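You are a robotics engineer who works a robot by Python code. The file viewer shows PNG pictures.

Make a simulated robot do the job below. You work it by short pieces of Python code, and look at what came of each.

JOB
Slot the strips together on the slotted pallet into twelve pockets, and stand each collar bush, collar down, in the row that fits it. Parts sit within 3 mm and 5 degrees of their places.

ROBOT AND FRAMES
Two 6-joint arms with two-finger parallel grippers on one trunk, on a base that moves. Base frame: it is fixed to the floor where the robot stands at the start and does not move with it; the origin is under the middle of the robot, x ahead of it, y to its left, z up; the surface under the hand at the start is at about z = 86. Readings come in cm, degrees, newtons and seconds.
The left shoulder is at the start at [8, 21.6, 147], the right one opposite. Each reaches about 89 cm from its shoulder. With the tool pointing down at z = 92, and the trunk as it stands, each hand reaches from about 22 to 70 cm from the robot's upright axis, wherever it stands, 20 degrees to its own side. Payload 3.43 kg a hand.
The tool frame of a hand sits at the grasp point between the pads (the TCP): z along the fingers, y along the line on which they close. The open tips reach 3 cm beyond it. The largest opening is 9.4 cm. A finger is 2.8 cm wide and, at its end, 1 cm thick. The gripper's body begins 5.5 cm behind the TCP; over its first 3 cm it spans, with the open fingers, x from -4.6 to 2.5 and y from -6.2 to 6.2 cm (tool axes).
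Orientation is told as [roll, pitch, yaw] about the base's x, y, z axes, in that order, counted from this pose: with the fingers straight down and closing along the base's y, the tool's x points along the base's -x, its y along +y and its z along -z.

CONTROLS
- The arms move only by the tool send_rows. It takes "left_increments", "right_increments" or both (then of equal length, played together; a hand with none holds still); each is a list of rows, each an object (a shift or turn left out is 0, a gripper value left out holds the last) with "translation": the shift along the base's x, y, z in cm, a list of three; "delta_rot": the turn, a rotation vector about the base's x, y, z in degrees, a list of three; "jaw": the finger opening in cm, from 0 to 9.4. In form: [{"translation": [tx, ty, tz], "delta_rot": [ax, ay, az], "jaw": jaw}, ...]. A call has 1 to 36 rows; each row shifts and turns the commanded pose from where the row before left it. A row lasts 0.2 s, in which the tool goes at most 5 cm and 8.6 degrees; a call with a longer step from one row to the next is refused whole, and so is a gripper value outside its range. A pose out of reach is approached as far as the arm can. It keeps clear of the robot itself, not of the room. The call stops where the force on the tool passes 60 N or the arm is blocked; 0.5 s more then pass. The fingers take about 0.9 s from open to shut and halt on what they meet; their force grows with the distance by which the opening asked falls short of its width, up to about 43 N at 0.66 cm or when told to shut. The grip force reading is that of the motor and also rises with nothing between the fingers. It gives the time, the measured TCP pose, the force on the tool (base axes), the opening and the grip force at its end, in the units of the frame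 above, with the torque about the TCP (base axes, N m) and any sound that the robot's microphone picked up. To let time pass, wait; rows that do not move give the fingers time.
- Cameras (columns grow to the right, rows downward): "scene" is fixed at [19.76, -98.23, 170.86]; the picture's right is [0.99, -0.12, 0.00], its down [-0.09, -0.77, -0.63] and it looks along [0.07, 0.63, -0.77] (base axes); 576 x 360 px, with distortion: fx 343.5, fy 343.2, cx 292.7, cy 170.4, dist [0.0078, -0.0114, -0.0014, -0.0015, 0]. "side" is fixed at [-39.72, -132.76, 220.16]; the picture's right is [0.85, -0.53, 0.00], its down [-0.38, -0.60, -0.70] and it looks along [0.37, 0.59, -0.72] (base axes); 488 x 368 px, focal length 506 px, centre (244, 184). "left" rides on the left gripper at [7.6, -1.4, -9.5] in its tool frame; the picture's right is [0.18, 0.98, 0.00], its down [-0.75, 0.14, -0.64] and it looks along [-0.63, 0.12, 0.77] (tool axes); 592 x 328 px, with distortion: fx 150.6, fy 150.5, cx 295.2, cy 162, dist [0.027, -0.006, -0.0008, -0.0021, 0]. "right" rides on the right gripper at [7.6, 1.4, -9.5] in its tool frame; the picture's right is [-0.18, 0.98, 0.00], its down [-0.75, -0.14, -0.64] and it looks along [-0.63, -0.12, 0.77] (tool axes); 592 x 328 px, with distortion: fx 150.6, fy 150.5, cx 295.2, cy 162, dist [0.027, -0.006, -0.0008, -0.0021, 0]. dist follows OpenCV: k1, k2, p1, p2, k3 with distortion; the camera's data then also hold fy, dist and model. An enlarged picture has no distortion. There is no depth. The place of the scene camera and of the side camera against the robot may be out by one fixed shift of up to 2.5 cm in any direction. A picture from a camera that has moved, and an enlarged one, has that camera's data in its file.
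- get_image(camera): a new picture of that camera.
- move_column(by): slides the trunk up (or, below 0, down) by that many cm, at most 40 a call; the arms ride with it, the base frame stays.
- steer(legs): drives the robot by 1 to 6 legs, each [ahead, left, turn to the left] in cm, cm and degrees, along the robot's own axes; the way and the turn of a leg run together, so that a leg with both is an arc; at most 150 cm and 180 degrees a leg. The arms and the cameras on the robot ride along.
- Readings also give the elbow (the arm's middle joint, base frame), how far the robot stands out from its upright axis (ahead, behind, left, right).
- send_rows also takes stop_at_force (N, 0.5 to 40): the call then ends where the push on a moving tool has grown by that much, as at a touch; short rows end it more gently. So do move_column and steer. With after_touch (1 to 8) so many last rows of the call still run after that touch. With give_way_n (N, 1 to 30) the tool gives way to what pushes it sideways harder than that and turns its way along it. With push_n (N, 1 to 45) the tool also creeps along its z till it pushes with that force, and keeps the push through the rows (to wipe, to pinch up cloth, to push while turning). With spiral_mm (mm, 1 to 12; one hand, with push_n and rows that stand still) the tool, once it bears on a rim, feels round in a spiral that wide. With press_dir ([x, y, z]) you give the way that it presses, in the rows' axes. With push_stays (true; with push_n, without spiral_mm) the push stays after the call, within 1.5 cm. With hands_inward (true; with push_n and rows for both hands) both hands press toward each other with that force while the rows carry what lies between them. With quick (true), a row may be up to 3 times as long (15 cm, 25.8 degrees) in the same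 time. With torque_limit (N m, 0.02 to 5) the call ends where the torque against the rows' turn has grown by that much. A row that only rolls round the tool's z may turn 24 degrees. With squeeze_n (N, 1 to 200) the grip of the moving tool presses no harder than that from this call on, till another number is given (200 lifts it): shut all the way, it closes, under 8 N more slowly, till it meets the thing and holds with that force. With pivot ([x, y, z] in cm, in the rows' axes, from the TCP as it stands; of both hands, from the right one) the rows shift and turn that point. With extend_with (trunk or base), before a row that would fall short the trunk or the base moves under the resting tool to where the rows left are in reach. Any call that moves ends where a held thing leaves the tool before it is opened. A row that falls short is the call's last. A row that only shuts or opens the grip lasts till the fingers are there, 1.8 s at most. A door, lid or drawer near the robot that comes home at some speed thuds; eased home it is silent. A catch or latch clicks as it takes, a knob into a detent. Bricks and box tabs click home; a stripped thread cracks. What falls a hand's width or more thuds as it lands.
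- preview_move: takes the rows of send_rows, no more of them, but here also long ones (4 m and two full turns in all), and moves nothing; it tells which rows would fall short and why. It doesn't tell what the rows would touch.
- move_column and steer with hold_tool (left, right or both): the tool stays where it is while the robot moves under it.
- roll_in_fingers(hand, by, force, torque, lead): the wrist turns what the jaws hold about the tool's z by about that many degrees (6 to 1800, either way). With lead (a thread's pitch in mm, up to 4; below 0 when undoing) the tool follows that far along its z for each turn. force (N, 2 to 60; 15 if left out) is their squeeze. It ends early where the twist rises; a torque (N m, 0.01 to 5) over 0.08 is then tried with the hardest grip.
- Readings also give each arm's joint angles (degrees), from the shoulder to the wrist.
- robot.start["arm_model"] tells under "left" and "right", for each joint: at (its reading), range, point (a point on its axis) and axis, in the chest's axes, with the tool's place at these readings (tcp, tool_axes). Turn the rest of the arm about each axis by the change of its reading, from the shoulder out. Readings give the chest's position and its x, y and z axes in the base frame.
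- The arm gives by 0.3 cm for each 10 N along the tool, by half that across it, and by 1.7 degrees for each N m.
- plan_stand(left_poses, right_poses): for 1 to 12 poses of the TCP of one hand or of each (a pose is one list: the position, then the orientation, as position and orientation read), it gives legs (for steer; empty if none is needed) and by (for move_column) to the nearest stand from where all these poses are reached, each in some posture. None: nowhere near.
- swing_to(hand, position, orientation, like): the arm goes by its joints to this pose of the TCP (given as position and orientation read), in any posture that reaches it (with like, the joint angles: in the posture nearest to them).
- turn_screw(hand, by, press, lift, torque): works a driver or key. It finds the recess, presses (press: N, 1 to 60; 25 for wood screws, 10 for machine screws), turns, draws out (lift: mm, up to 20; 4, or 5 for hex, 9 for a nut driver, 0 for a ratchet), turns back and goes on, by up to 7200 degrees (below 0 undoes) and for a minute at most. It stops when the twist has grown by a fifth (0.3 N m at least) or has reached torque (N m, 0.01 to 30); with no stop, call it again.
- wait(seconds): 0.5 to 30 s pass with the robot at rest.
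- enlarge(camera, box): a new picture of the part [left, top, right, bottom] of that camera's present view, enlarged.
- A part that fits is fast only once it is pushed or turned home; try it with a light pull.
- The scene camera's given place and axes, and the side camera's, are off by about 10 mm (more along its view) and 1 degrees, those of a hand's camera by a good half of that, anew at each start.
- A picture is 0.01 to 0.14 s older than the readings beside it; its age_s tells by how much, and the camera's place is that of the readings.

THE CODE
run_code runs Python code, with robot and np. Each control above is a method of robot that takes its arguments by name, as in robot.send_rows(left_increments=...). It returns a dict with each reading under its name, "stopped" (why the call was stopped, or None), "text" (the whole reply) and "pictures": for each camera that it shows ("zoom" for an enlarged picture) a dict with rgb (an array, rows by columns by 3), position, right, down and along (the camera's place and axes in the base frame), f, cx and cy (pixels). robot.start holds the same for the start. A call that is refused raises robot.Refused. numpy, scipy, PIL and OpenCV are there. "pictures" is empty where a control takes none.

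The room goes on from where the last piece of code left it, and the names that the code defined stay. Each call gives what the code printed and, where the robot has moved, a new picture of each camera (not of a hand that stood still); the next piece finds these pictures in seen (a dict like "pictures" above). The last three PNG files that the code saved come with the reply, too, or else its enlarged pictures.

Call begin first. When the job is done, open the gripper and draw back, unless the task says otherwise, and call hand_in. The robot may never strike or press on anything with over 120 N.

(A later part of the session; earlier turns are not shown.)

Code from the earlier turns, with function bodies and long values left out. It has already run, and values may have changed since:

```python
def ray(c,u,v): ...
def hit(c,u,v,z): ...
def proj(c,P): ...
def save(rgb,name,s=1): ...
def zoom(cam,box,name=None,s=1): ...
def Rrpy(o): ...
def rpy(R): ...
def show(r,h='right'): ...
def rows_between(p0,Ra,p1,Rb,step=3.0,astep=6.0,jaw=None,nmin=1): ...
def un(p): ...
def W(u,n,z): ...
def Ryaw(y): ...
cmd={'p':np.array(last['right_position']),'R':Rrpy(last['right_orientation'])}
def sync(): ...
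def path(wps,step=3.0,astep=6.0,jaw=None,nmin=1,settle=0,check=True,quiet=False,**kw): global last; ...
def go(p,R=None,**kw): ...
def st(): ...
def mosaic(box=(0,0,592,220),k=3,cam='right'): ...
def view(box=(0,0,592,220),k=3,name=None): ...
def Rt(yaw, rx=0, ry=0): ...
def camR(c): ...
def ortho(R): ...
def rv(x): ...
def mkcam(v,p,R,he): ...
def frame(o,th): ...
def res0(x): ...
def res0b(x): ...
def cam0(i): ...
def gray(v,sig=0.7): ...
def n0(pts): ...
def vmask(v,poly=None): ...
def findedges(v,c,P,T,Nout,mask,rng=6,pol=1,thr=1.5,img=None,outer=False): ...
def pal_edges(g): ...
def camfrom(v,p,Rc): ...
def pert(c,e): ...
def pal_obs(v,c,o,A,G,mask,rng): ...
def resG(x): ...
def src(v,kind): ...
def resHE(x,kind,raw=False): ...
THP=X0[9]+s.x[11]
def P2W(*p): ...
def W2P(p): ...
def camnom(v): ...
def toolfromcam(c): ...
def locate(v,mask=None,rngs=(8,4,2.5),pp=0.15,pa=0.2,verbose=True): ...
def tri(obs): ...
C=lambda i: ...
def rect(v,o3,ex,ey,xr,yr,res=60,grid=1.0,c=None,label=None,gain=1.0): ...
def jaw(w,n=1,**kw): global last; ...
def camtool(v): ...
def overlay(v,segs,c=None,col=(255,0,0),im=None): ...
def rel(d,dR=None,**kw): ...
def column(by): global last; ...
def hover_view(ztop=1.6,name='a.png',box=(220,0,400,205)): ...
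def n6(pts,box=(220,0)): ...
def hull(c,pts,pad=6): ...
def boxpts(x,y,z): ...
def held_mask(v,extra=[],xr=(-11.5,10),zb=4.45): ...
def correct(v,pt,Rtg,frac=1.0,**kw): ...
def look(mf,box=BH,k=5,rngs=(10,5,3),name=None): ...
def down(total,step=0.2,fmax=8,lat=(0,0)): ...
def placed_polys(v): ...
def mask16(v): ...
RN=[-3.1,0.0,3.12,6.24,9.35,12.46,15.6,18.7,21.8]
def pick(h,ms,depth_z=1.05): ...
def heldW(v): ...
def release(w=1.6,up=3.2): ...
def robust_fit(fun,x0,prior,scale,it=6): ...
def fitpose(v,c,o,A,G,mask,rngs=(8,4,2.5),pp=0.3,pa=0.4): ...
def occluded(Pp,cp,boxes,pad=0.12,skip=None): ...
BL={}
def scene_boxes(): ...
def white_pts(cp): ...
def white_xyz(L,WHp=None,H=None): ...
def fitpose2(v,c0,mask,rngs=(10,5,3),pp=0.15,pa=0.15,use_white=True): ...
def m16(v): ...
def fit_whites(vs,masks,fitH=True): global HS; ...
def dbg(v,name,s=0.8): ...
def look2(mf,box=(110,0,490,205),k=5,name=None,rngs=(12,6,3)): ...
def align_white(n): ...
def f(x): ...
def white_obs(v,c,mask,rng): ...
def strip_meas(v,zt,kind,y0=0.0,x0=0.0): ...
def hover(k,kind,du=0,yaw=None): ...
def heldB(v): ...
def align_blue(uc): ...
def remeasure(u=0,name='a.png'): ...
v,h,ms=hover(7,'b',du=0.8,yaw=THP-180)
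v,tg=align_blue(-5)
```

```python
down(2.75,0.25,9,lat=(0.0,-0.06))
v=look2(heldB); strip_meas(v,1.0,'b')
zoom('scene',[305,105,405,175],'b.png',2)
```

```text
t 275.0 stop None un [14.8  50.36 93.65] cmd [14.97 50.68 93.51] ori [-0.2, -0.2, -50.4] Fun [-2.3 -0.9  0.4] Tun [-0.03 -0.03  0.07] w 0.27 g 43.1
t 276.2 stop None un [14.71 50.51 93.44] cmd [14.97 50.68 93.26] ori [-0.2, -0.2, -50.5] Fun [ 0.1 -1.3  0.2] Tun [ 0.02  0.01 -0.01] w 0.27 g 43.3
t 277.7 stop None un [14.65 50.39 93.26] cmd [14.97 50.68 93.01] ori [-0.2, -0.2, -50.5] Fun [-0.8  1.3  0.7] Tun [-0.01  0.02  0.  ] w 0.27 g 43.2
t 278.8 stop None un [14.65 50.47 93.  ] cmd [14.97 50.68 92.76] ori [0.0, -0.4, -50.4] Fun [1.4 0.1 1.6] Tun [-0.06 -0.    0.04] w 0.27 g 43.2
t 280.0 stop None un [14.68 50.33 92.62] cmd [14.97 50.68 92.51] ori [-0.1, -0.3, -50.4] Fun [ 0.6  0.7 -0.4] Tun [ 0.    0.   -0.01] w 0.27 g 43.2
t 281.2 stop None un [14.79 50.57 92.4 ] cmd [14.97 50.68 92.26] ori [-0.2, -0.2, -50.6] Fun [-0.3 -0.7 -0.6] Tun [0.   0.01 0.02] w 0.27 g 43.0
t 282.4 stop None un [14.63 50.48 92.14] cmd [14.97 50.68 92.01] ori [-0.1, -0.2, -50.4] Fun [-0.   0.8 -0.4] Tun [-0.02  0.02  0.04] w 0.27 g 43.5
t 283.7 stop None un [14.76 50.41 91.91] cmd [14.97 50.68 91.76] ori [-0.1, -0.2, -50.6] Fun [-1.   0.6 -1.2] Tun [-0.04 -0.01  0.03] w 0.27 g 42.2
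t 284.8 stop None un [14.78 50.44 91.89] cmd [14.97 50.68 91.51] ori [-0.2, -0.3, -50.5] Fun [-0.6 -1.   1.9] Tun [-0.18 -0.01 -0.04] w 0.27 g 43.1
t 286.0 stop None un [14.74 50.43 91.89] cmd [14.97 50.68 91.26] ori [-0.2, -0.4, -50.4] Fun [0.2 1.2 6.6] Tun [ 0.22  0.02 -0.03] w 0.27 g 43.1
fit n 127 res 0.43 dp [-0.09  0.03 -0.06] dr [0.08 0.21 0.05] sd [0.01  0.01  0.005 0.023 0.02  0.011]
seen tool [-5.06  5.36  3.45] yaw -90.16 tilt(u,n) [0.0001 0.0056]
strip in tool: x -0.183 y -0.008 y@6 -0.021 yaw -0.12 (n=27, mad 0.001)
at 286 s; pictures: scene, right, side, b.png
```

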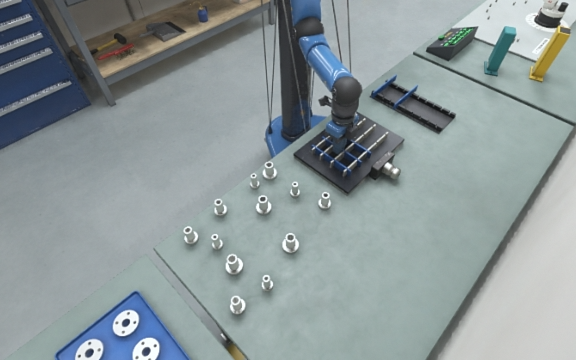

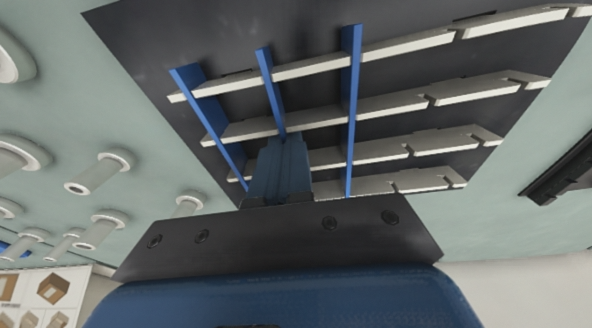

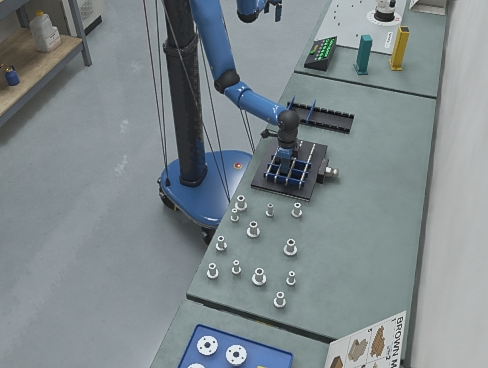

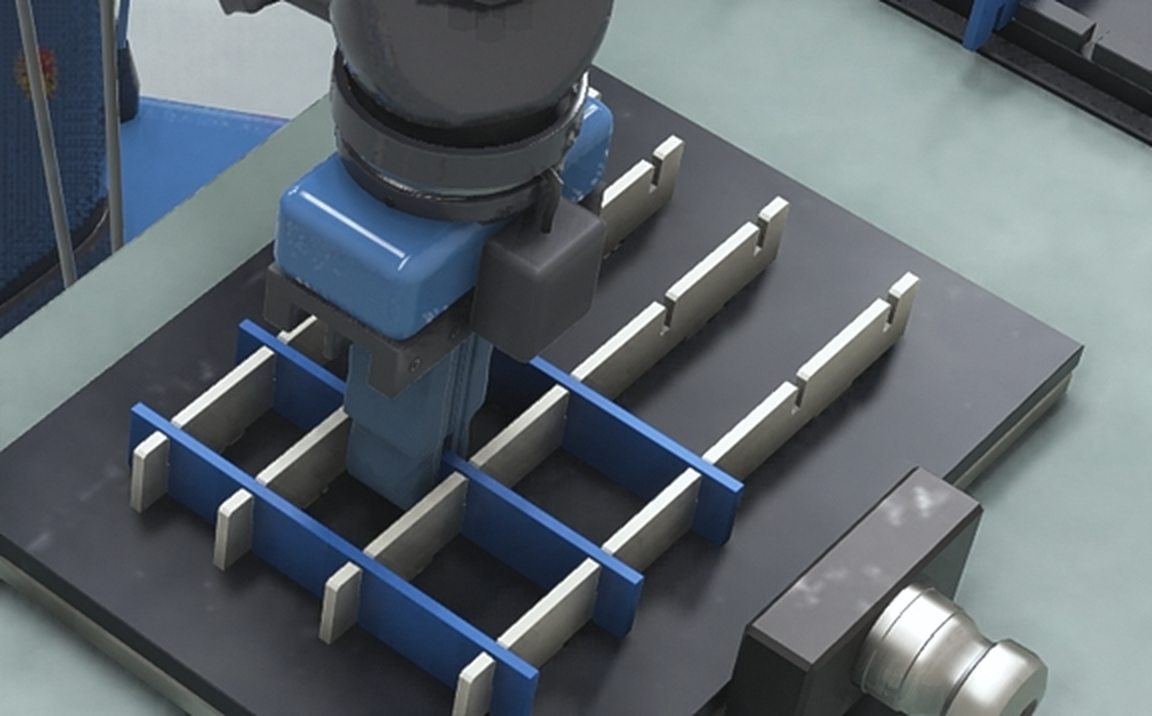

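```python
release(); BL[-5]=1
v=remeasure(3)
v,h,ms=hover(3,'b',du=0.8,yaw=THP-180)
pick(h,ms)
v,tg=align_blue(5)
zoom('scene',[305,105,405,175],'b.png',2)
```

```text
t 286.6 stop None un [14.77 50.41 91.89] cmd [14.99 50.68 91.46] ori [-0.1, -0.4, -50.5] Fun [-0.8 -1.1  7.2] Tun [ 0.44 -0.04  0.01] w 0.27 g 42.6
t 288.0 stop None un [14.78 50.44 91.87] cmd [14.99 50.68 91.46] ori [-0.1, -0.3, -50.5] Fun [-0.3  0.2  0.1] Tun [-0.01 -0.05 -0.02] w 1.59 g 0.1
t 289.7 stop None un [14.75 50.42 94.85] cmd [14.99 50.68 94.66] ori [-0.1, -0.3, -50.5] Fun [-0.3  0.3 -0.5] Tun [ 0.01 -0.02 -0.01] w 1.59 g 0.0
t 290.9 stop None un [22.69 50.02 98.56] cmd [22.75 50.26 98.37] ori [-0.1, -0.3, -50.5] Fun [-0.  -1.6  0.4] Tun [ 0.01 -0.02 -0.01] w 1.59 g 0.0
fit n 85 res 0.05 dp [-0.05 -0.05  0.05] dr [0.03 0.04 0.01] sd [0.014 0.014 0.007 0.032 0.027 0.011]
H 2.52 {12.6: [-0.0096, 0.0942, 0.0], 7.6: [0.0026, 0.0705, -0.0002], 3.4: [0.0172, 0.0488, -0.0002], 0.0: [0.0255, 0.0359, -0.0001]} res 0.1 102
H 2.52 {12.6: [-0.0108, 0.0937, -0.0], 7.6: [0.003, 0.0699, -0.0003], 3.4: [0.0171, 0.0487, -0.0002], 0.0: [0.0256, 0.0357, -0.0001]} res 0.1 102
fit n 186 res 0.11 dp [-0.06 -0.04  0.06] dr [0.05 0.04 0.01] sd [0.008 0.008 0.005 0.02  0.016 0.008]
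t 296.2 stop None un [53.5  51.75 93.92] cmd [53.72 52.14 93.97] ori [0.0, -0.3, -140.1] Fun [-0.2 -0.5 -0.6] Tun [-0.   -0.01  0.  ] w 1.59 g 0.0
h 3.93
Traceback (most recent call last):
  File "code51", line 4, in <module>
    v,h,ms=hover(3,'b',du=0.8,yaw=THP-180)
           ~~~~~^^^^^^^^^^^^^^^^^^^^^^^^^^
  File "code42", line 31, in hover
    return v,h,strip_meas(v,h,kind)
               ~~~~~~~~~~^^^^^^^^^^
  File "code42", line 16, in strip_meas
    s=least_squares(lambda a:a[0]+a[1]*H[:,0]-H[:,1],[y0-.2,0],loss='cauchy',f_scale=0.01); y=s.x[0]+0.2; sl=s.x[1]
  File "code42", line 16, in <lambda>
    s=least_squares(lambda a:a[0]+a[1]*H[:,0]-H[:,1],[y0-.2,0],loss='cauchy',f_scale=0.01); y=s.x[0]+0.2; sl=s.x[1]
                                       ~^^^^^
IndexError: too many indices for array: array is 1-dimensional, but 2 were indexed
at 296 s; pictures: scene, right, side, a.png
```

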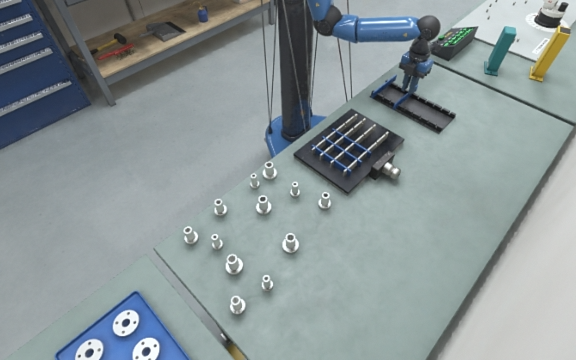

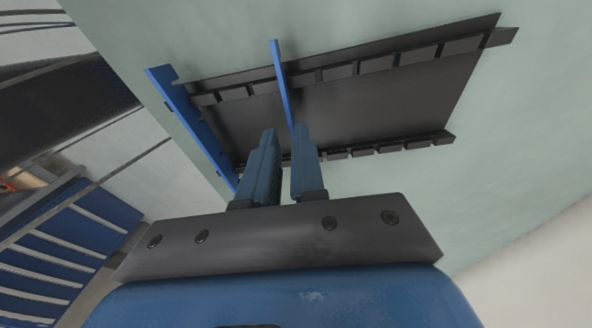

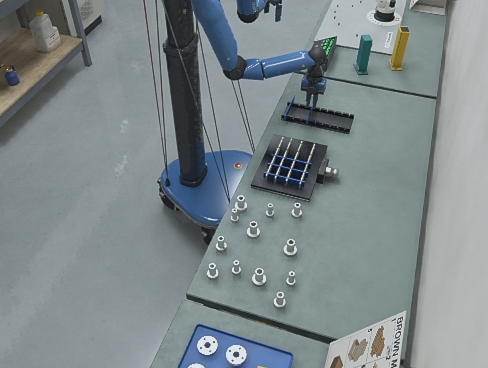

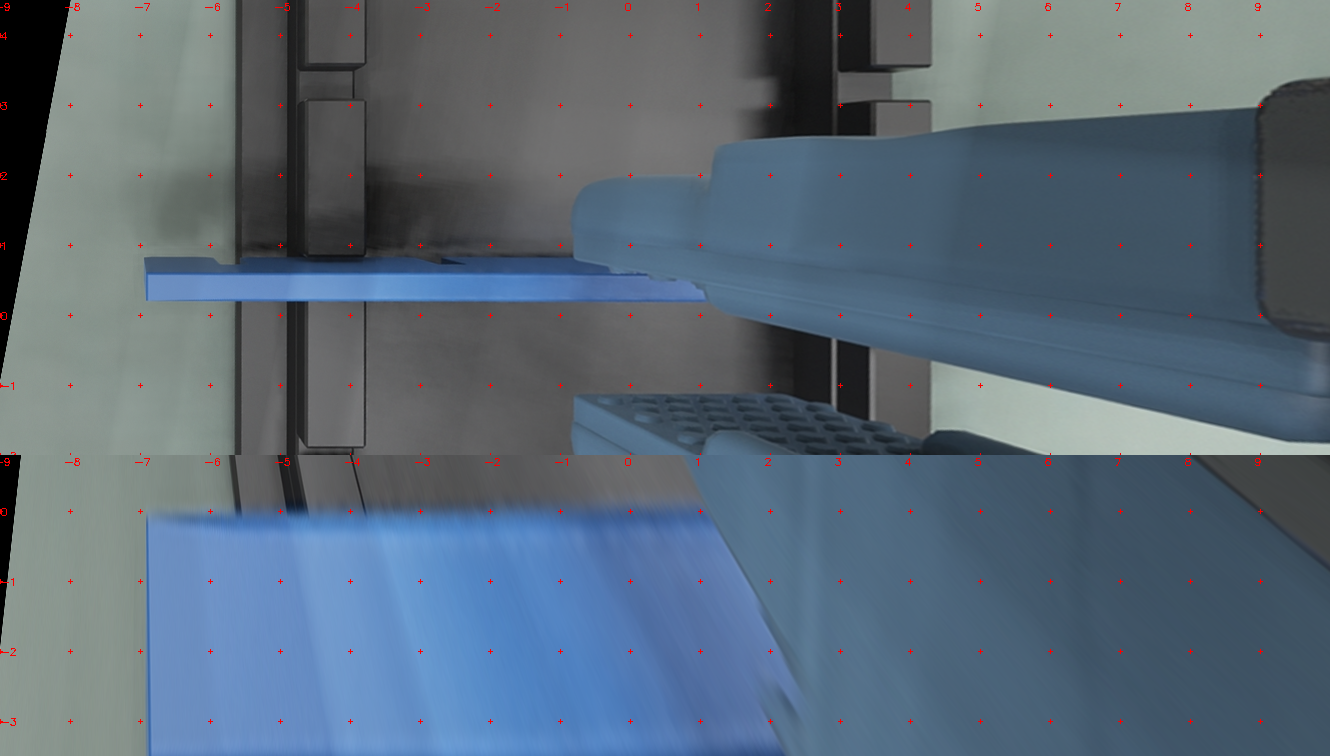

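```python
go(cmd['p']+cmd['R']@np.array([0,0.4,0]),settle=3)
v=view((220,0,400,205),k=6); h=3.95; ms=strip_meas(v,h,'b')
pick(h,ms)
v,tg=align_blue(5)
zoom('scene',[305,105,405,175],'b.png',2)
```

```text
t 297.3 stop None un [53.46 52.32 94.  ] cmd [53.71 52.54 93.97] ori [0.0, -0.3, -140.1] Fun [-0.2  0.1  0.5] Tun [0.01 0.02 0.05] w 1.59 g 0.1
strip in tool: x 0.060 y -0.029 y@6 -0.023 yaw 0.05 (n=27, mad 0.001)
t 299.5 stop None un [53.54 52.18 91.38] cmd [53.77 52.51 91.07] ori [-0.1, -0.3, -140.6] Fun [0.2 0.2 0.6] Tun [0.01 0.01 0.  ] w 1.59 g 0.2
t 300.7 stop None un [53.46 52.15 91.38] cmd [53.77 52.51 91.07] ori [-0.1, -0.3, -140.5] Fun [-0.1 -0.5  0.2] Tun [0.04 0.   0.03] w 0.25 g 42.5
t 301.9 stop None un [53.46 52.27 92.46] cmd [53.77 52.51 92.27] ori [0.0, -0.3, -140.6] Fun [-0.6  0.2  1.4] Tun [-0.01  0.01 -0.04] w 0.25 g 42.7
t 303.1 stop None un [53.51 52.16 98.45] cmd [53.77 52.51 98.27] ori [-0.1, -0.3, -140.6] Fun [ 0.3 -0.7  0.2] Tun [-0.02 -0.02  0.02] w 0.25 g 43.1
t 309.0 stop None un [24.71 50.51 95.11] cmd [24.99 50.8  94.97] ori [0.0, -0.2, -50.1] Fun [ 1.3 -0.3 -0.4] Tun [0.02 0.03 0.02] w 0.25 g 43.0
fit n 162 res 0.22 dp [-0.07  0.08  0.05] dr [ 0.11  0.03 -0.01] sd [0.004 0.004 0.004 0.013 0.012 0.007]
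seen tool [4.9  5.28 6.78] yaw -89.93 tilt(u,n) [0.0005 0.0016]
strip in tool: x -0.082 y 0.066 y@6 0.054 yaw -0.12 (n=27, mad 0.001)
corr [ 0.11  0.17 -1.38] [ 0.09 -0.03 -0.19]
t 310.3 stop None un [24.79 50.73 93.64] cmd [25.09 50.98 93.59] ori [-0.2, -0.2, -50.3] Fun [-4.1  0.   0.1] Tun [-0.01 -0.11 -0.04] w 0.25 g 42.7
fit n 139 res 0.34 dp [-0.03 -0.04  0.05] dr [0.08 0.06 0.06] sd [0.004 0.004 0.004 0.015 0.012 0.008]
seen tool [5.03 5.38 5.31] yaw -90.05 tilt(u,n) [-0.0025  0.0021]
target [5.01 5.45 5.4 ]
at 310 s; pictures: scene, right, side, a.png, c.png, b.png
```

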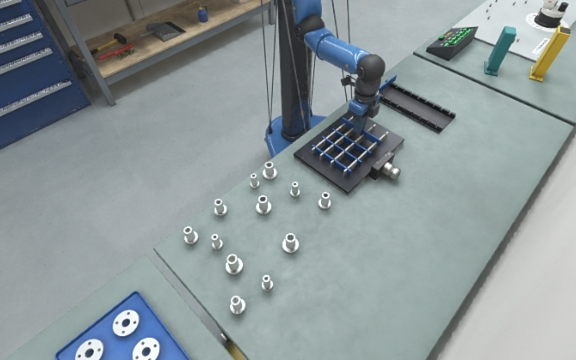

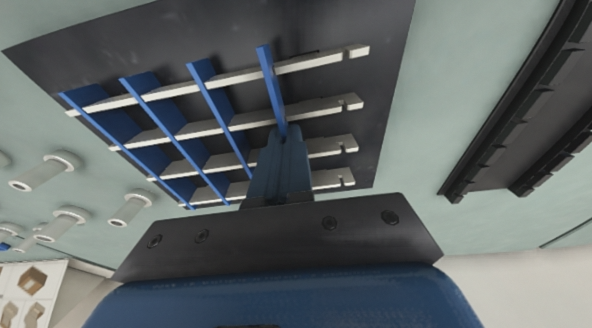

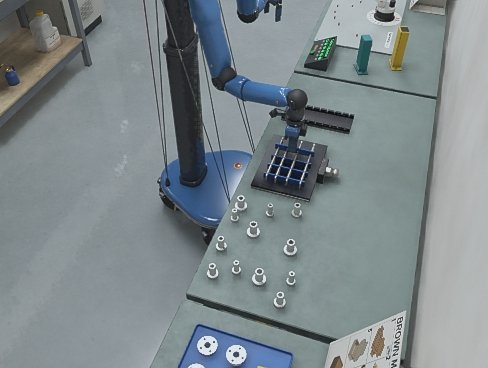

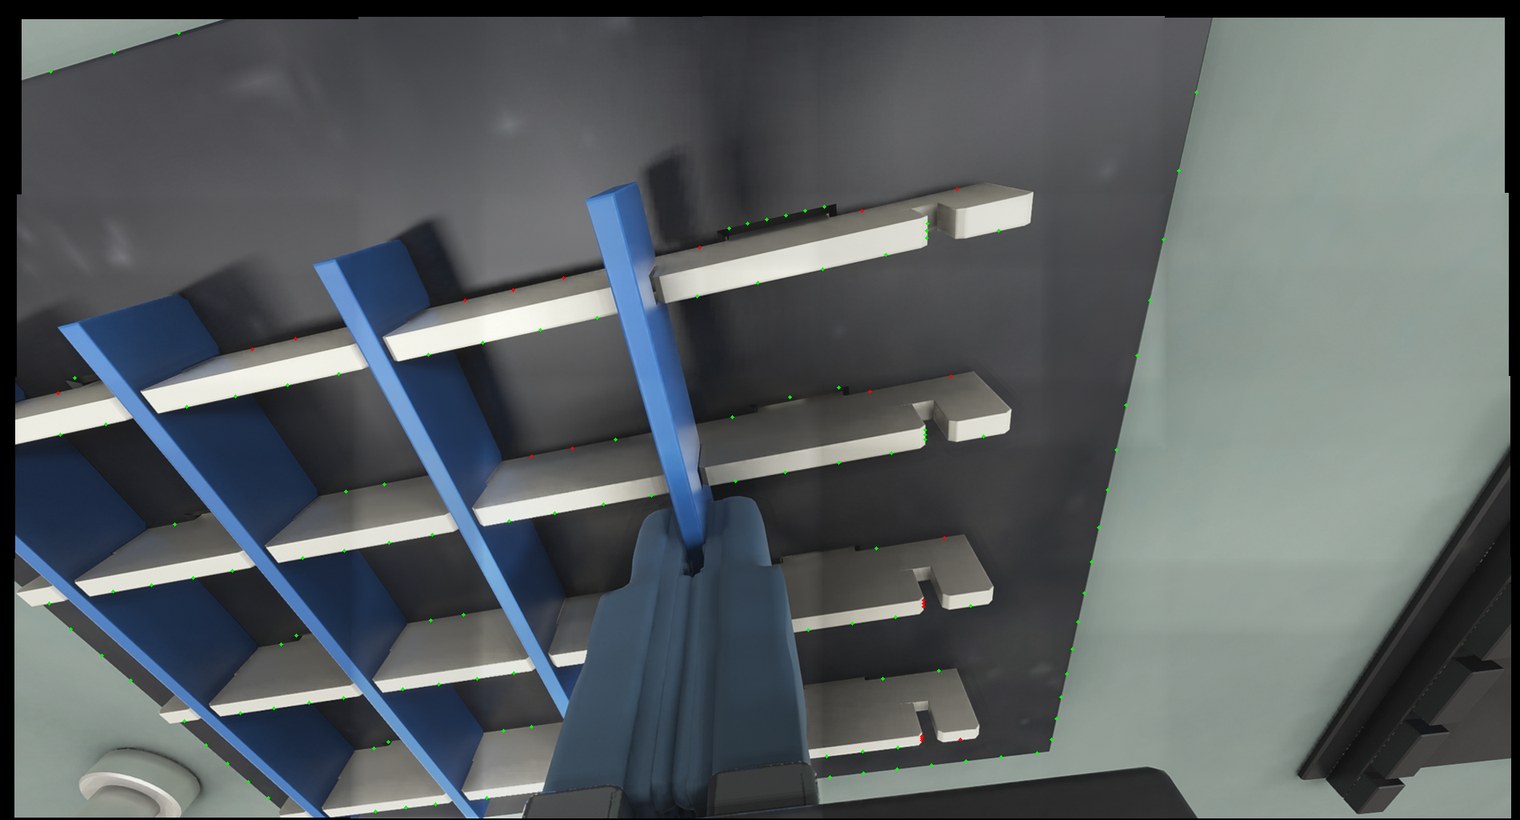

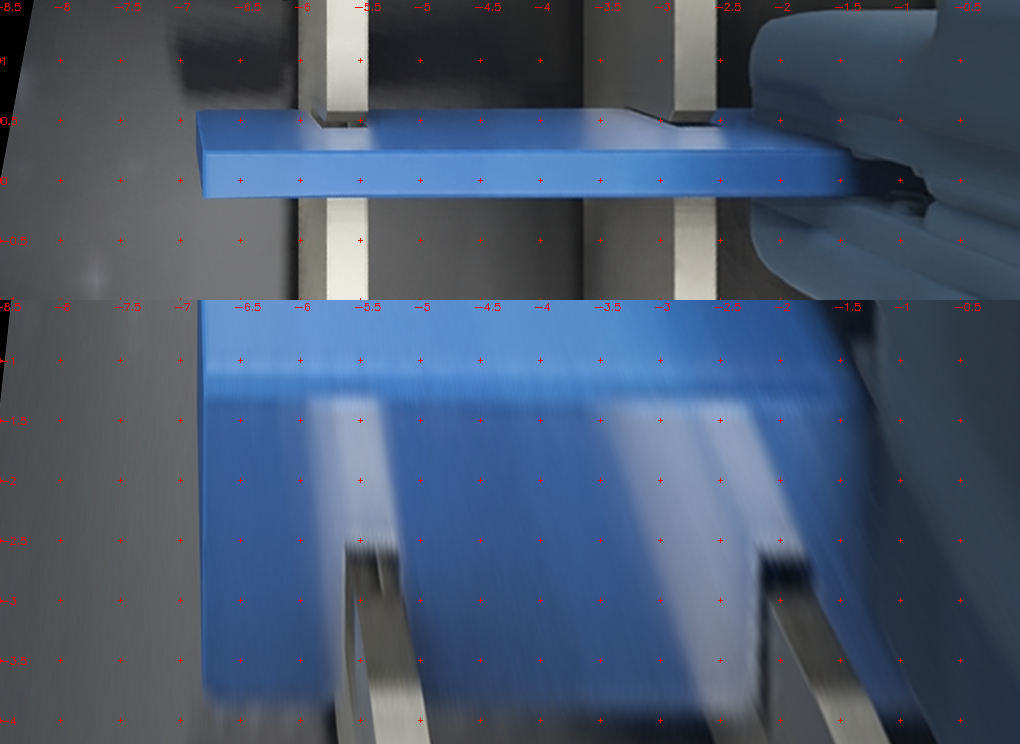

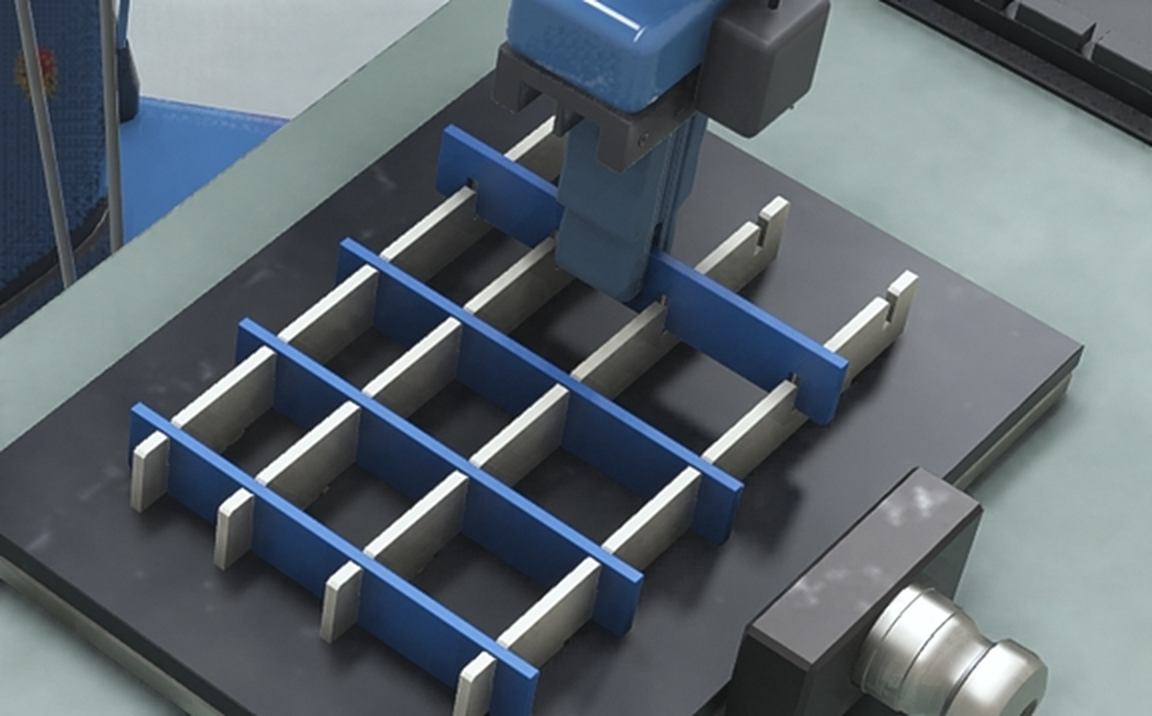

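```python
rel([-0.08,0.06,0],settle=3)
down(2.25,0.25,9)
v=look2(heldB); strip_meas(v,1.3,'b')
zoom('scene',[305,105,405,175],'b.png',2)
```

```text
t 311.2 stop None un [24.68 50.78 93.75] cmd [25.01 51.04 93.59] ori [0.0, -0.1, -50.5] Fun [ 0.4 -0.2  0.2] Tun [ 0.02 -0.01  0.01] w 0.25 g 43.0
t 312.4 stop None un [24.75 50.74 93.38] cmd [25.01 51.04 93.34] ori [0.0, -0.1, -50.5] Fun [-0.3 -0.6 -0.1] Tun [0.   0.   0.02] w 0.25 g 43.1
t 313.6 stop None un [24.73 50.78 93.18] cmd [25.01 51.04 93.09] ori [0.0, -0.1, -50.5] Fun [-1.   0.6  0.6] Tun [-0.04  0.03 -0.01] w 0.25 g 42.5
t 314.8 stop None un [24.67 50.78 93.16] cmd [25.01 51.04 92.84] ori [0.0, -0.1, -50.5] Fun [ 0.  -0.4 -0.6] Tun [ 0.   -0.05 -0.01] w 0.25 g 43.5
t 316.0 stop None un [24.72 50.67 92.9 ] cmd [25.01 51.04 92.59] ori [0.0, -0.1, -50.5] Fun [-0.1 -0.5 -0.1] Tun [-0.03  0.03  0.  ] w 0.25 g 43.7
t 317.2 stop None un [24.74 50.75 92.53] cmd [25.01 51.04 92.34] ori [0.0, -0.1, -50.5] Fun [-0.7 -0.7  0.1] Tun [ 0.01 -0.01  0.  ] w 0.25 g 43.2
t 318.4 stop None un [24.63 50.87 92.34] cmd [25.01 51.04 92.09] ori [-0.1, -0.1, -50.4] Fun [-0.6 -0.4 -0.4] Tun [ 0.04 -0.    0.06] w 0.25 g 43.2
t 319.6 stop None un [24.78 50.69 92.15] cmd [25.01 51.04 91.84] ori [-0.2, -0.2, -50.4] Fun [-1.   0.4  1.5] Tun [-0.14 -0.03  0.01] w 0.25 g 43.3
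t 320.8 stop None un [24.79 50.7  92.15] cmd [25.01 51.04 91.59] ori [-0.2, -0.2, -50.4] Fun [-1.  -0.9  7.1] Tun [-0.08 -0.02 -0.03] w 0.25 g 42.8
fit n 109 res 0.35 dp [-0.06  0.02  0.02] dr [ 0.03  0.2  -0.04] sd [0.004 0.004 0.004 0.019 0.015 0.01 ]
seen tool [5.02 5.41 3.79] yaw -90.25 tilt(u,n) [0.    0.003]
strip in tool: x -0.090 y 0.000 y@6 -0.012 yaw -0.12 (n=27, mad 0.001)
at 321 s; pictures: scene, right, side, b.png
```

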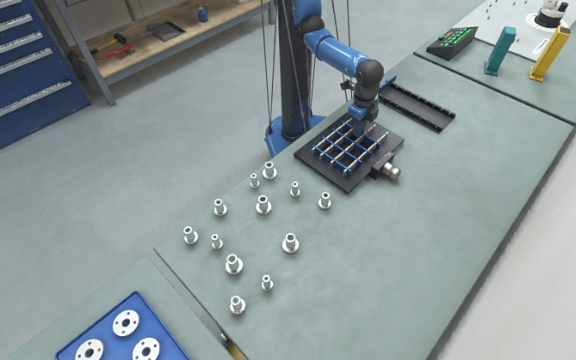

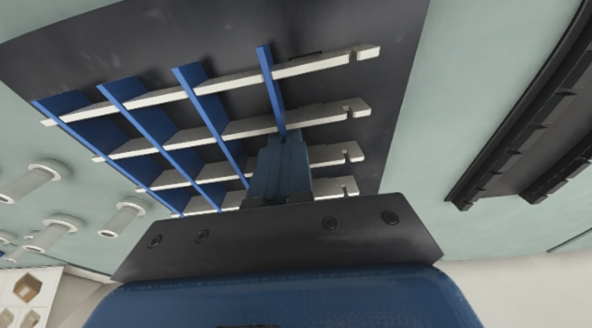

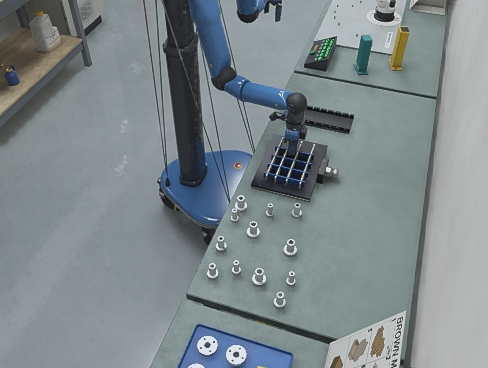

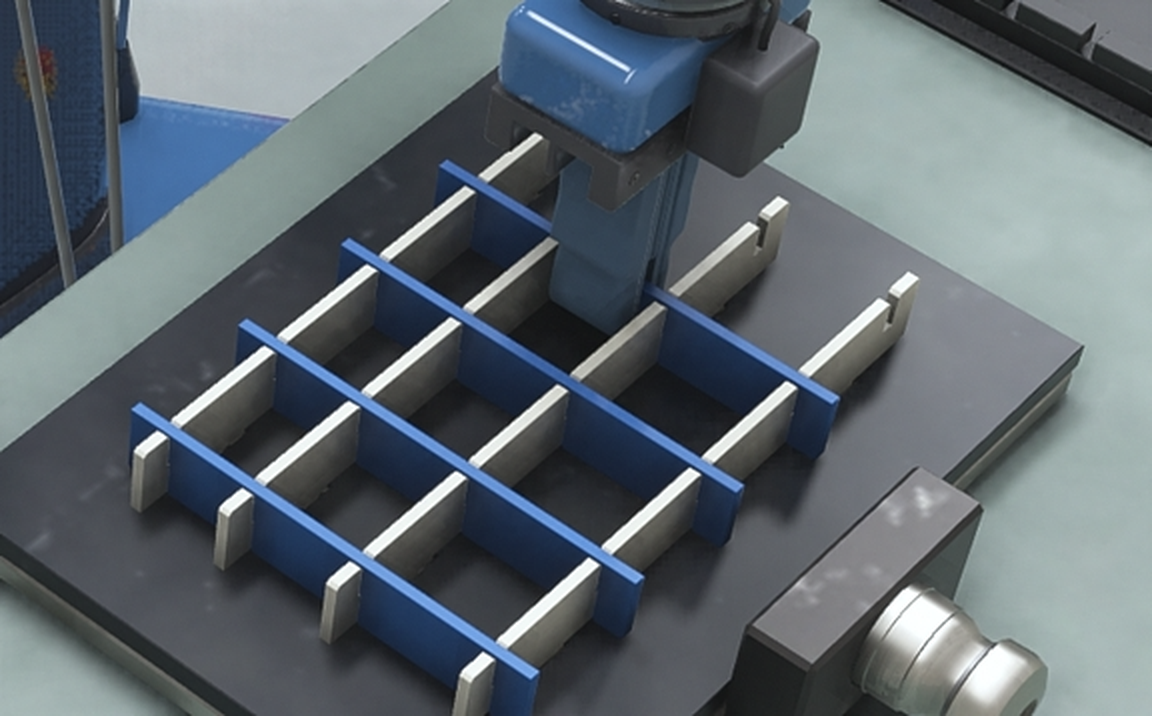

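```python
release(); BL[5]=1
v=remeasure(6)
RN[0]=-2.85
v,h,ms=hover(0,'b',du=0.8,yaw=THP-180)
```

```text
t 321.3 stop None un [24.77 50.7  92.15] cmd [24.99 51.01 91.82] ori [-0.1, -0.2, -50.4] Fun [0.6 0.1 3. ] Tun [-0.08  0.03 -0.02] w 0.25 g 43.2
t 322.3 stop None un [24.74 50.85 92.12] cmd [24.99 51.01 91.82] ori [-0.3, 0.1, -50.4] Fun [-0.4 -0.1  0.3] Tun [-0.   -0.03  0.01] w 1.56 g 0.2
t 324.0 stop None un [24.75 50.84 95.42] cmd [24.99 51.01 95.02] ori [-0.3, 0.1, -50.4] Fun [-0.3 -0.7  0.2] Tun [0.   0.03 0.02] w 1.56 g 0.1
t 325.1 stop None un [25.46 50.23 98.6 ] cmd [25.75 50.32 98.37] ori [-0.2, 0.0, -50.5] Fun [-1.1  0.  -0.4] Tun [-0.01  0.01  0.02] w 1.56 g 0.0
fit n 79 res 0.06 dp [-0.08 -0.08  0.08] dr [ 0.11 -0.08  0.05] sd [0.013 0.013 0.01  0.031 0.026 0.011]
H 2.52 {12.6: [-0.0152, 0.0879, 0.0003], 7.6: [0.0003, 0.0676, 0.0], 3.4: [0.0043, 0.046, -0.0004], 0.0: [0.0144, 0.0329, -0.0002]} res 0.09 98
H 2.52 {12.6: [-0.0161, 0.0879, 0.0004], 7.6: [0.0003, 0.0674, 0.0], 3.4: [0.0044, 0.046, -0.0004], 0.0: [0.0136, 0.033, -0.0002]} res 0.1 98
fit n 177 res 0.1 dp [-0.08 -0.08  0.08] dr [ 0.13 -0.08  0.05] sd [0.007 0.007 0.006 0.019 0.017 0.008]
t 330.3 stop None un [53.57 42.76 94.22] cmd [53.91 43.05 93.97] ori [-0.3, -0.1, -140.3] Fun [-0.7 -0.3 -0.3] Tun [ 0.01 -0.    0.01] w 1.56 g 0.1
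h 4.08
strip in tool: x 0.130 y 0.179 y@6 0.164 yaw -0.15 (n=27, mad 0.001)
at 330 s; pictures: scene, right, side, a.png
```

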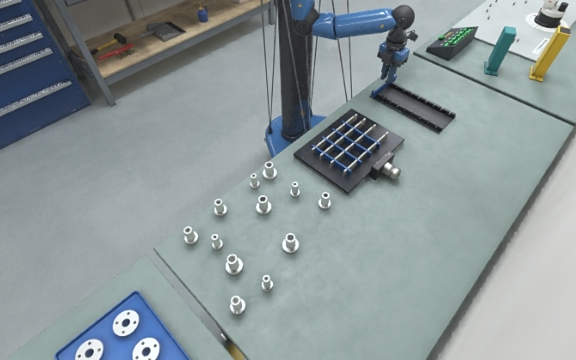

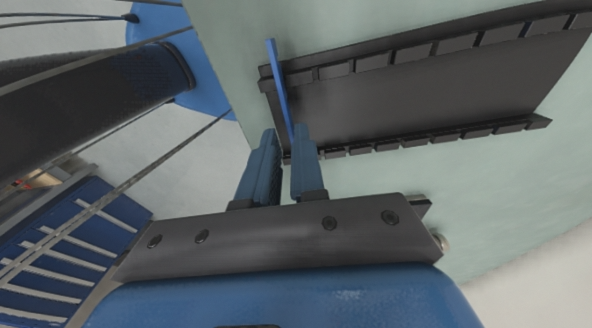

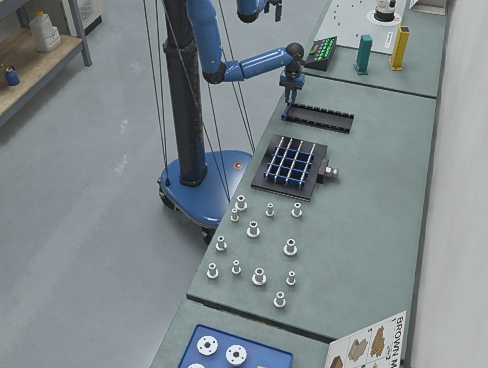

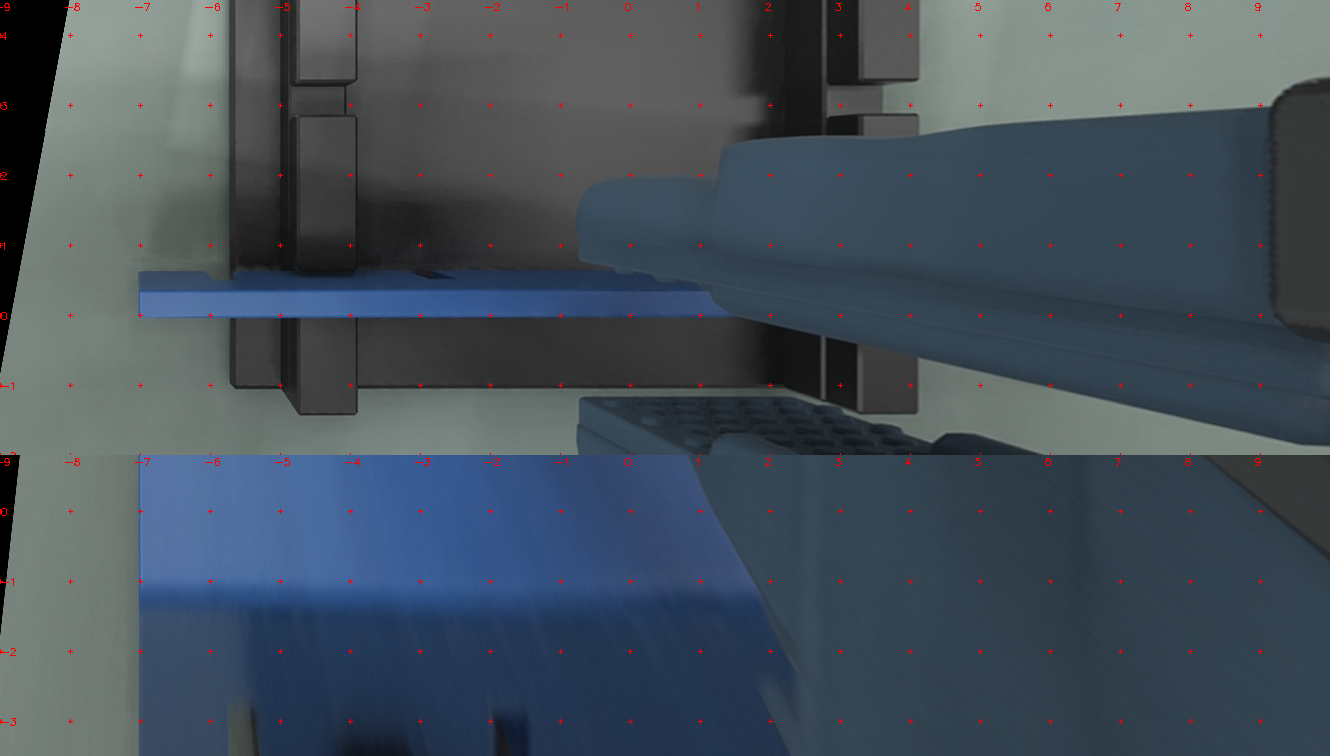

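```python
pick(h,ms)
v,tg=align_blue(10)
zoom('scene',[305,105,405,175],'b.png',2)
```

```text
t 332.4 stop None un [53.82 42.96 91.2 ] cmd [54.03 43.23 90.94] ori [-0.5, -0.1, -140.3] Fun [ 0.3 -0.   0.3] Tun [-0.   -0.01 -0.01] w 1.56 g 0.0
t 333.6 stop None un [53.84 42.97 91.19] cmd [54.03 43.23 90.94] ori [-0.3, 0.0, -140.3] Fun [ 1.  -0.7 -0.6] Tun [ 0.01 -0.02  0.01] w 0.3 g 42.9
t 334.8 stop None un [53.79 42.98 92.49] cmd [54.03 43.23 92.14] ori [-0.5, -0.1, -140.3] Fun [-0.  -0.3 -1.2] Tun [0.03 0.03 0.02] w 0.3 g 43.3
t 336.0 stop None un [54.01 43.04 98.48] cmd [54.03 43.23 98.14] ori [-0.5, -0.1, -140.3] Fun [-1.  -0.4 -1. ] Tun [0.01 0.02 0.02] w 0.3 g 43.5
t 341.5 stop None un [29.75 50.68 95.17] cmd [29.99 50.91 94.97] ori [-0.3, -0.2, -50.4] Fun [ 0.1 -0.3 -0.7] Tun [-0.03 -0.04 -0.02] w 0.3 g 43.1
fit n 122 res 0.16 dp [-0.01  0.11 -0.01] dr [ 0.16  0.15 -0.03] sd [0.008 0.005 0.006 0.016 0.022 0.01 ]
seen tool [10.02  5.37  6.77] yaw -90.25 tilt(u,n) [-0.0026  0.0007]
strip in tool: x -0.075 y 0.014 y@6 0.005 yaw -0.09 (n=27, mad 0.001)
corr [ 0.    0.09 -1.37] [0.04 0.15 0.16]
t 343.1 stop None un [29.82 50.94 93.75] cmd [29.99 50.99 93.6 ] ori [-0.2, -0.1, -49.9] Fun [ 0.9  0.2 -0.6] Tun [ 0.01 -0.   -0.02] w 0.3 g 43.6
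fit n 96 res 0.25 dp [-0.15 -0.09  0.03] dr [ 0.13  0.09 -0.04] sd [0.01  0.008 0.008 0.029 0.027 0.015]
seen tool [9.95 5.43 5.39] yaw -89.75 tilt(u,n) [-0.0018 -0.0006]
target [10.02  5.46  5.4 ]
at 343 s; pictures: scene, right, side, a.png, c.png, b.png
```

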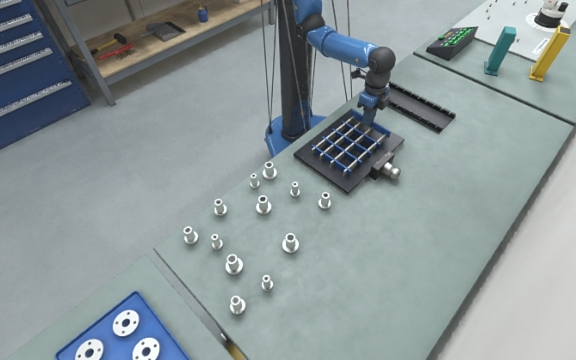

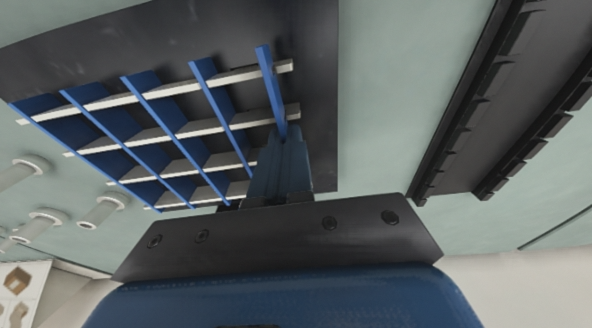

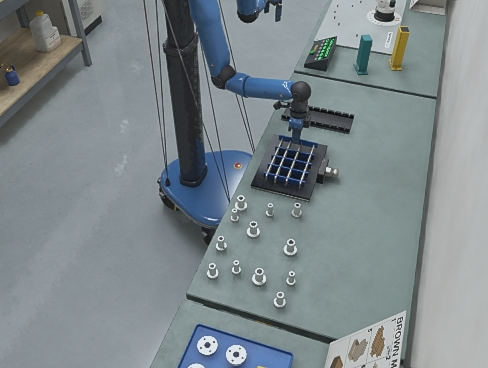

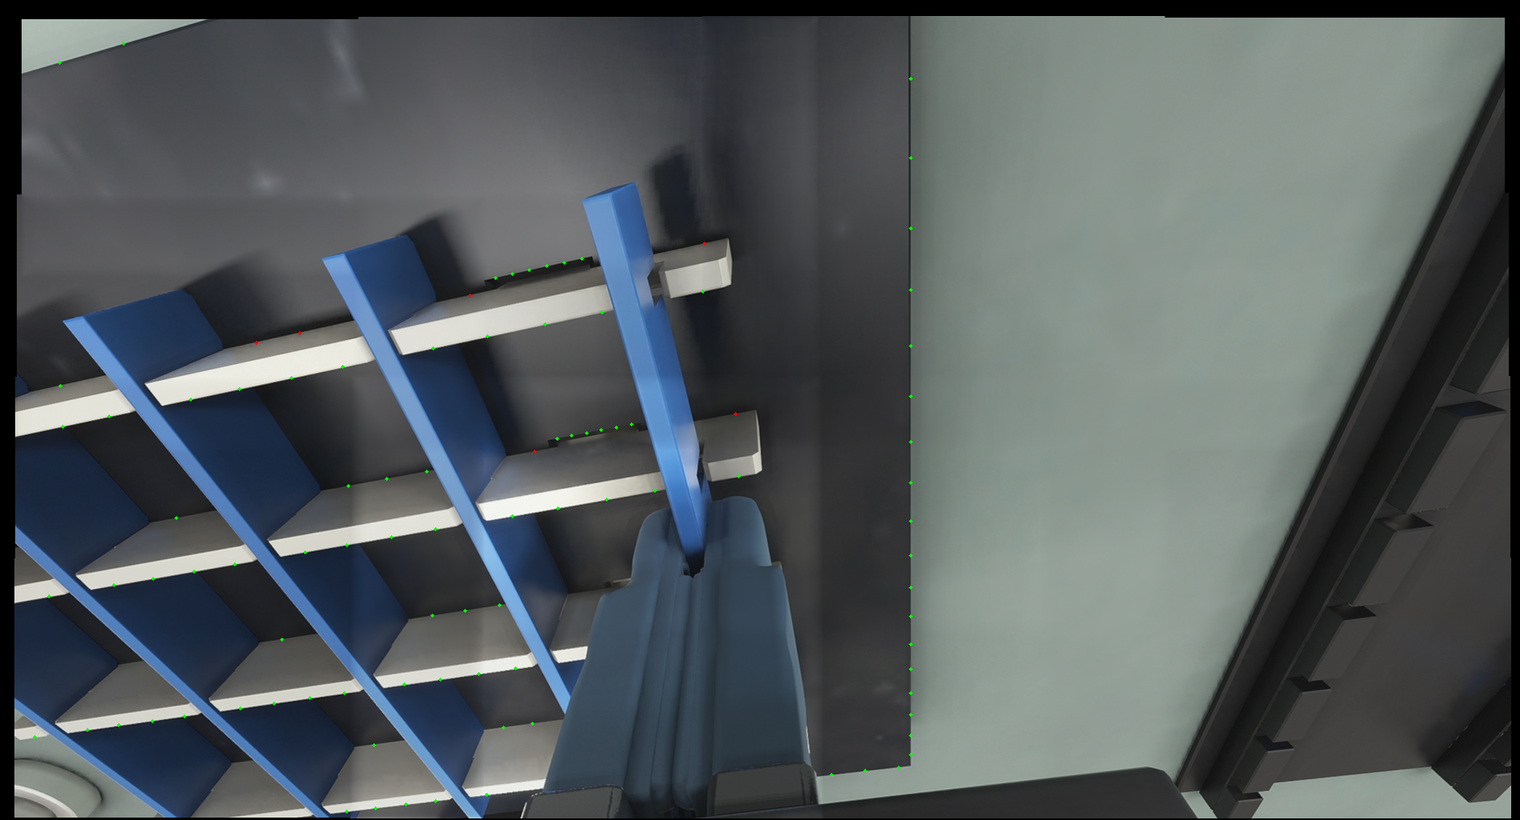

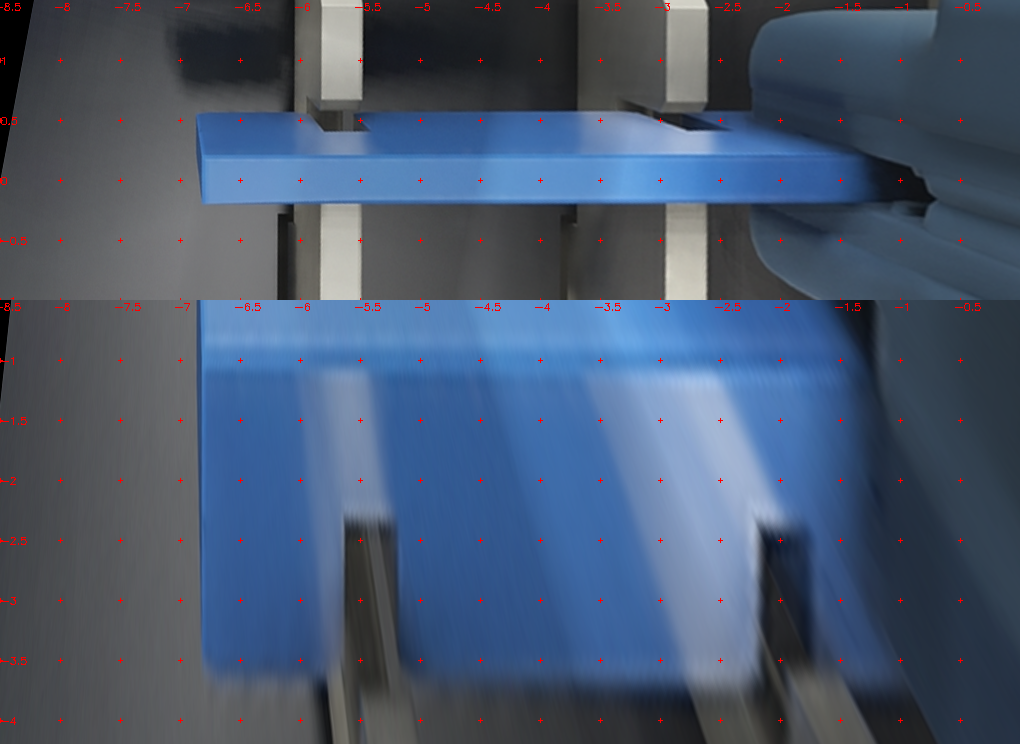

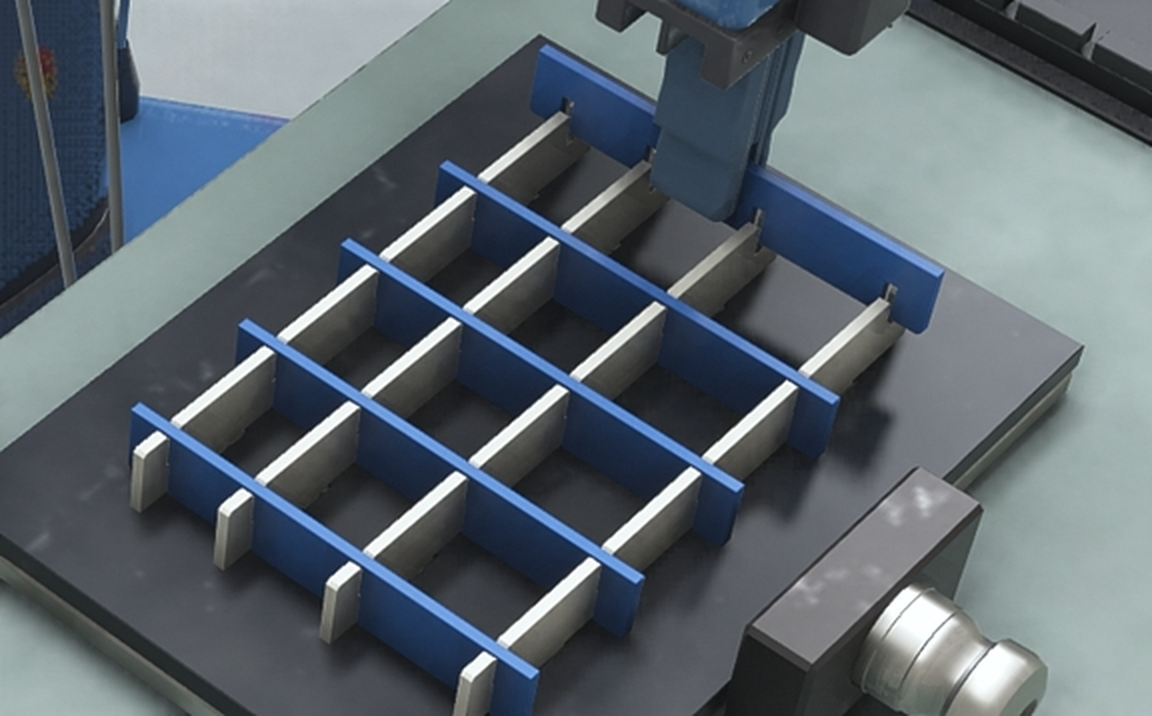

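```python
rel([0.05,0.02,0],rv([0,0,-0.2]),settle=3)
down(2.5,0.25,9)
v=look2(heldB); strip_meas(v,1.1,'b')
zoom('scene',[305,105,405,175],'b.png',2)
```

```text
t 343.9 stop None un [29.66 50.92 93.8 ] cmd [30.04 51.02 93.6 ] ori [-0.2, -0.1, -49.9] Fun [-0.7 -0.1 -0.5] Tun [ 0.    0.03 -0.02] w 0.3 g 42.9
t 345.1 stop None un [29.7  50.69 93.6 ] cmd [30.04 51.02 93.35] ori [-0.1, -0.1, -49.9] Fun [-0.4  0.8 -0.2] Tun [-0.02 -0.03  0.01] w 0.3 g 43.2
t 346.3 stop None un [29.82 50.84 93.44] cmd [30.04 51.02 93.1 ] ori [-0.2, -0.1, -49.9] Fun [-0.4 -0.9  0.3] Tun [ 0.01 -0.03  0.01] w 0.3 g 42.8
t 347.5 stop None un [29.75 50.84 93.23] cmd [30.04 51.02 92.85] ori [-0.2, -0.1, -49.9] Fun [-0.7 -0.4 -0.2] Tun [ 0.01 -0.02 -0.02] w 0.3 g 43.6
t 348.7 stop None un [29.76 50.71 92.85] cmd [30.04 51.02 92.6 ] ori [-0.3, 0.0, -50.0] Fun [-0.7  0.  -0.2] Tun [ 0.01 -0.01  0.  ] w 0.3 g 42.9
t 349.9 stop None un [29.81 50.76 92.66] cmd [30.04 51.02 92.35] ori [0.0, 0.0, -50.3] Fun [-2.5  1.7 -0.3] Tun [-0.05 -0.07 -0.05] w 0.3 g 42.6
t 351.1 stop None un [29.81 50.79 92.33] cmd [30.04 51.02 92.1 ] ori [0.1, 0.1, -50.3] Fun [-1.6  0.  -0.1] Tun [-0.03  0.01 -0.06] w 0.3 g 42.6
t 352.3 stop None un [29.74 50.81 92.27] cmd [30.04 51.02 91.85] ori [0.0, 0.0, -50.3] Fun [-3.7  0.4 -0.6] Tun [-0.   -0.03 -0.02] w 0.3 g 42.4
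t 353.5 stop None un [29.76 50.78 92.  ] cmd [30.04 51.02 91.6 ] ori [0.0, -0.1, -50.2] Fun [0.2 0.1 2.2] Tun [0.09 0.   0.01] w 0.3 g 42.8
t 354.7 stop None un [29.76 50.81 92.  ] cmd [30.04 51.02 91.35] ori [0.0, -0.1, -50.2] Fun [-1.2  1.8  4.5] Tun [ 0.07  0.02 -0.02] w 0.3 g 42.9
STOP stopped in row 5 (right hand): the force on the tool changed by as much as was asked; the commanded pose now lies on the row's line, as far along as the tool got []
t 356.1 stop stopped in row 5 (right hand): the force on the tool changed by as much as was asked; the commanded pose now lies on the row's line, as far along as the tool got un [29.66 50.92 91.89] cmd [29.66 50.92 91.89] ori [0.1, -0.1, -50.1] Fun [ 0.3 -0.4  0.6] Tun [-0.03  0.    0.03] w 0.3 g 43.0
fit n 74 res 0.2 dp [ 0.12 -0.03 -0.04] dr [ 0.03 -0.2  -0.11] sd [0.011 0.008 0.01  0.033 0.036 0.016]
seen tool [10.    5.48  3.49] yaw -90.02 tilt(u,n) [-0.0018  0.0012]
strip in tool: x -0.077 y -0.014 y@6 -0.017 yaw -0.03 (n=27, mad 0.001)
at 356 s; pictures: scene, right, side, b.png
```

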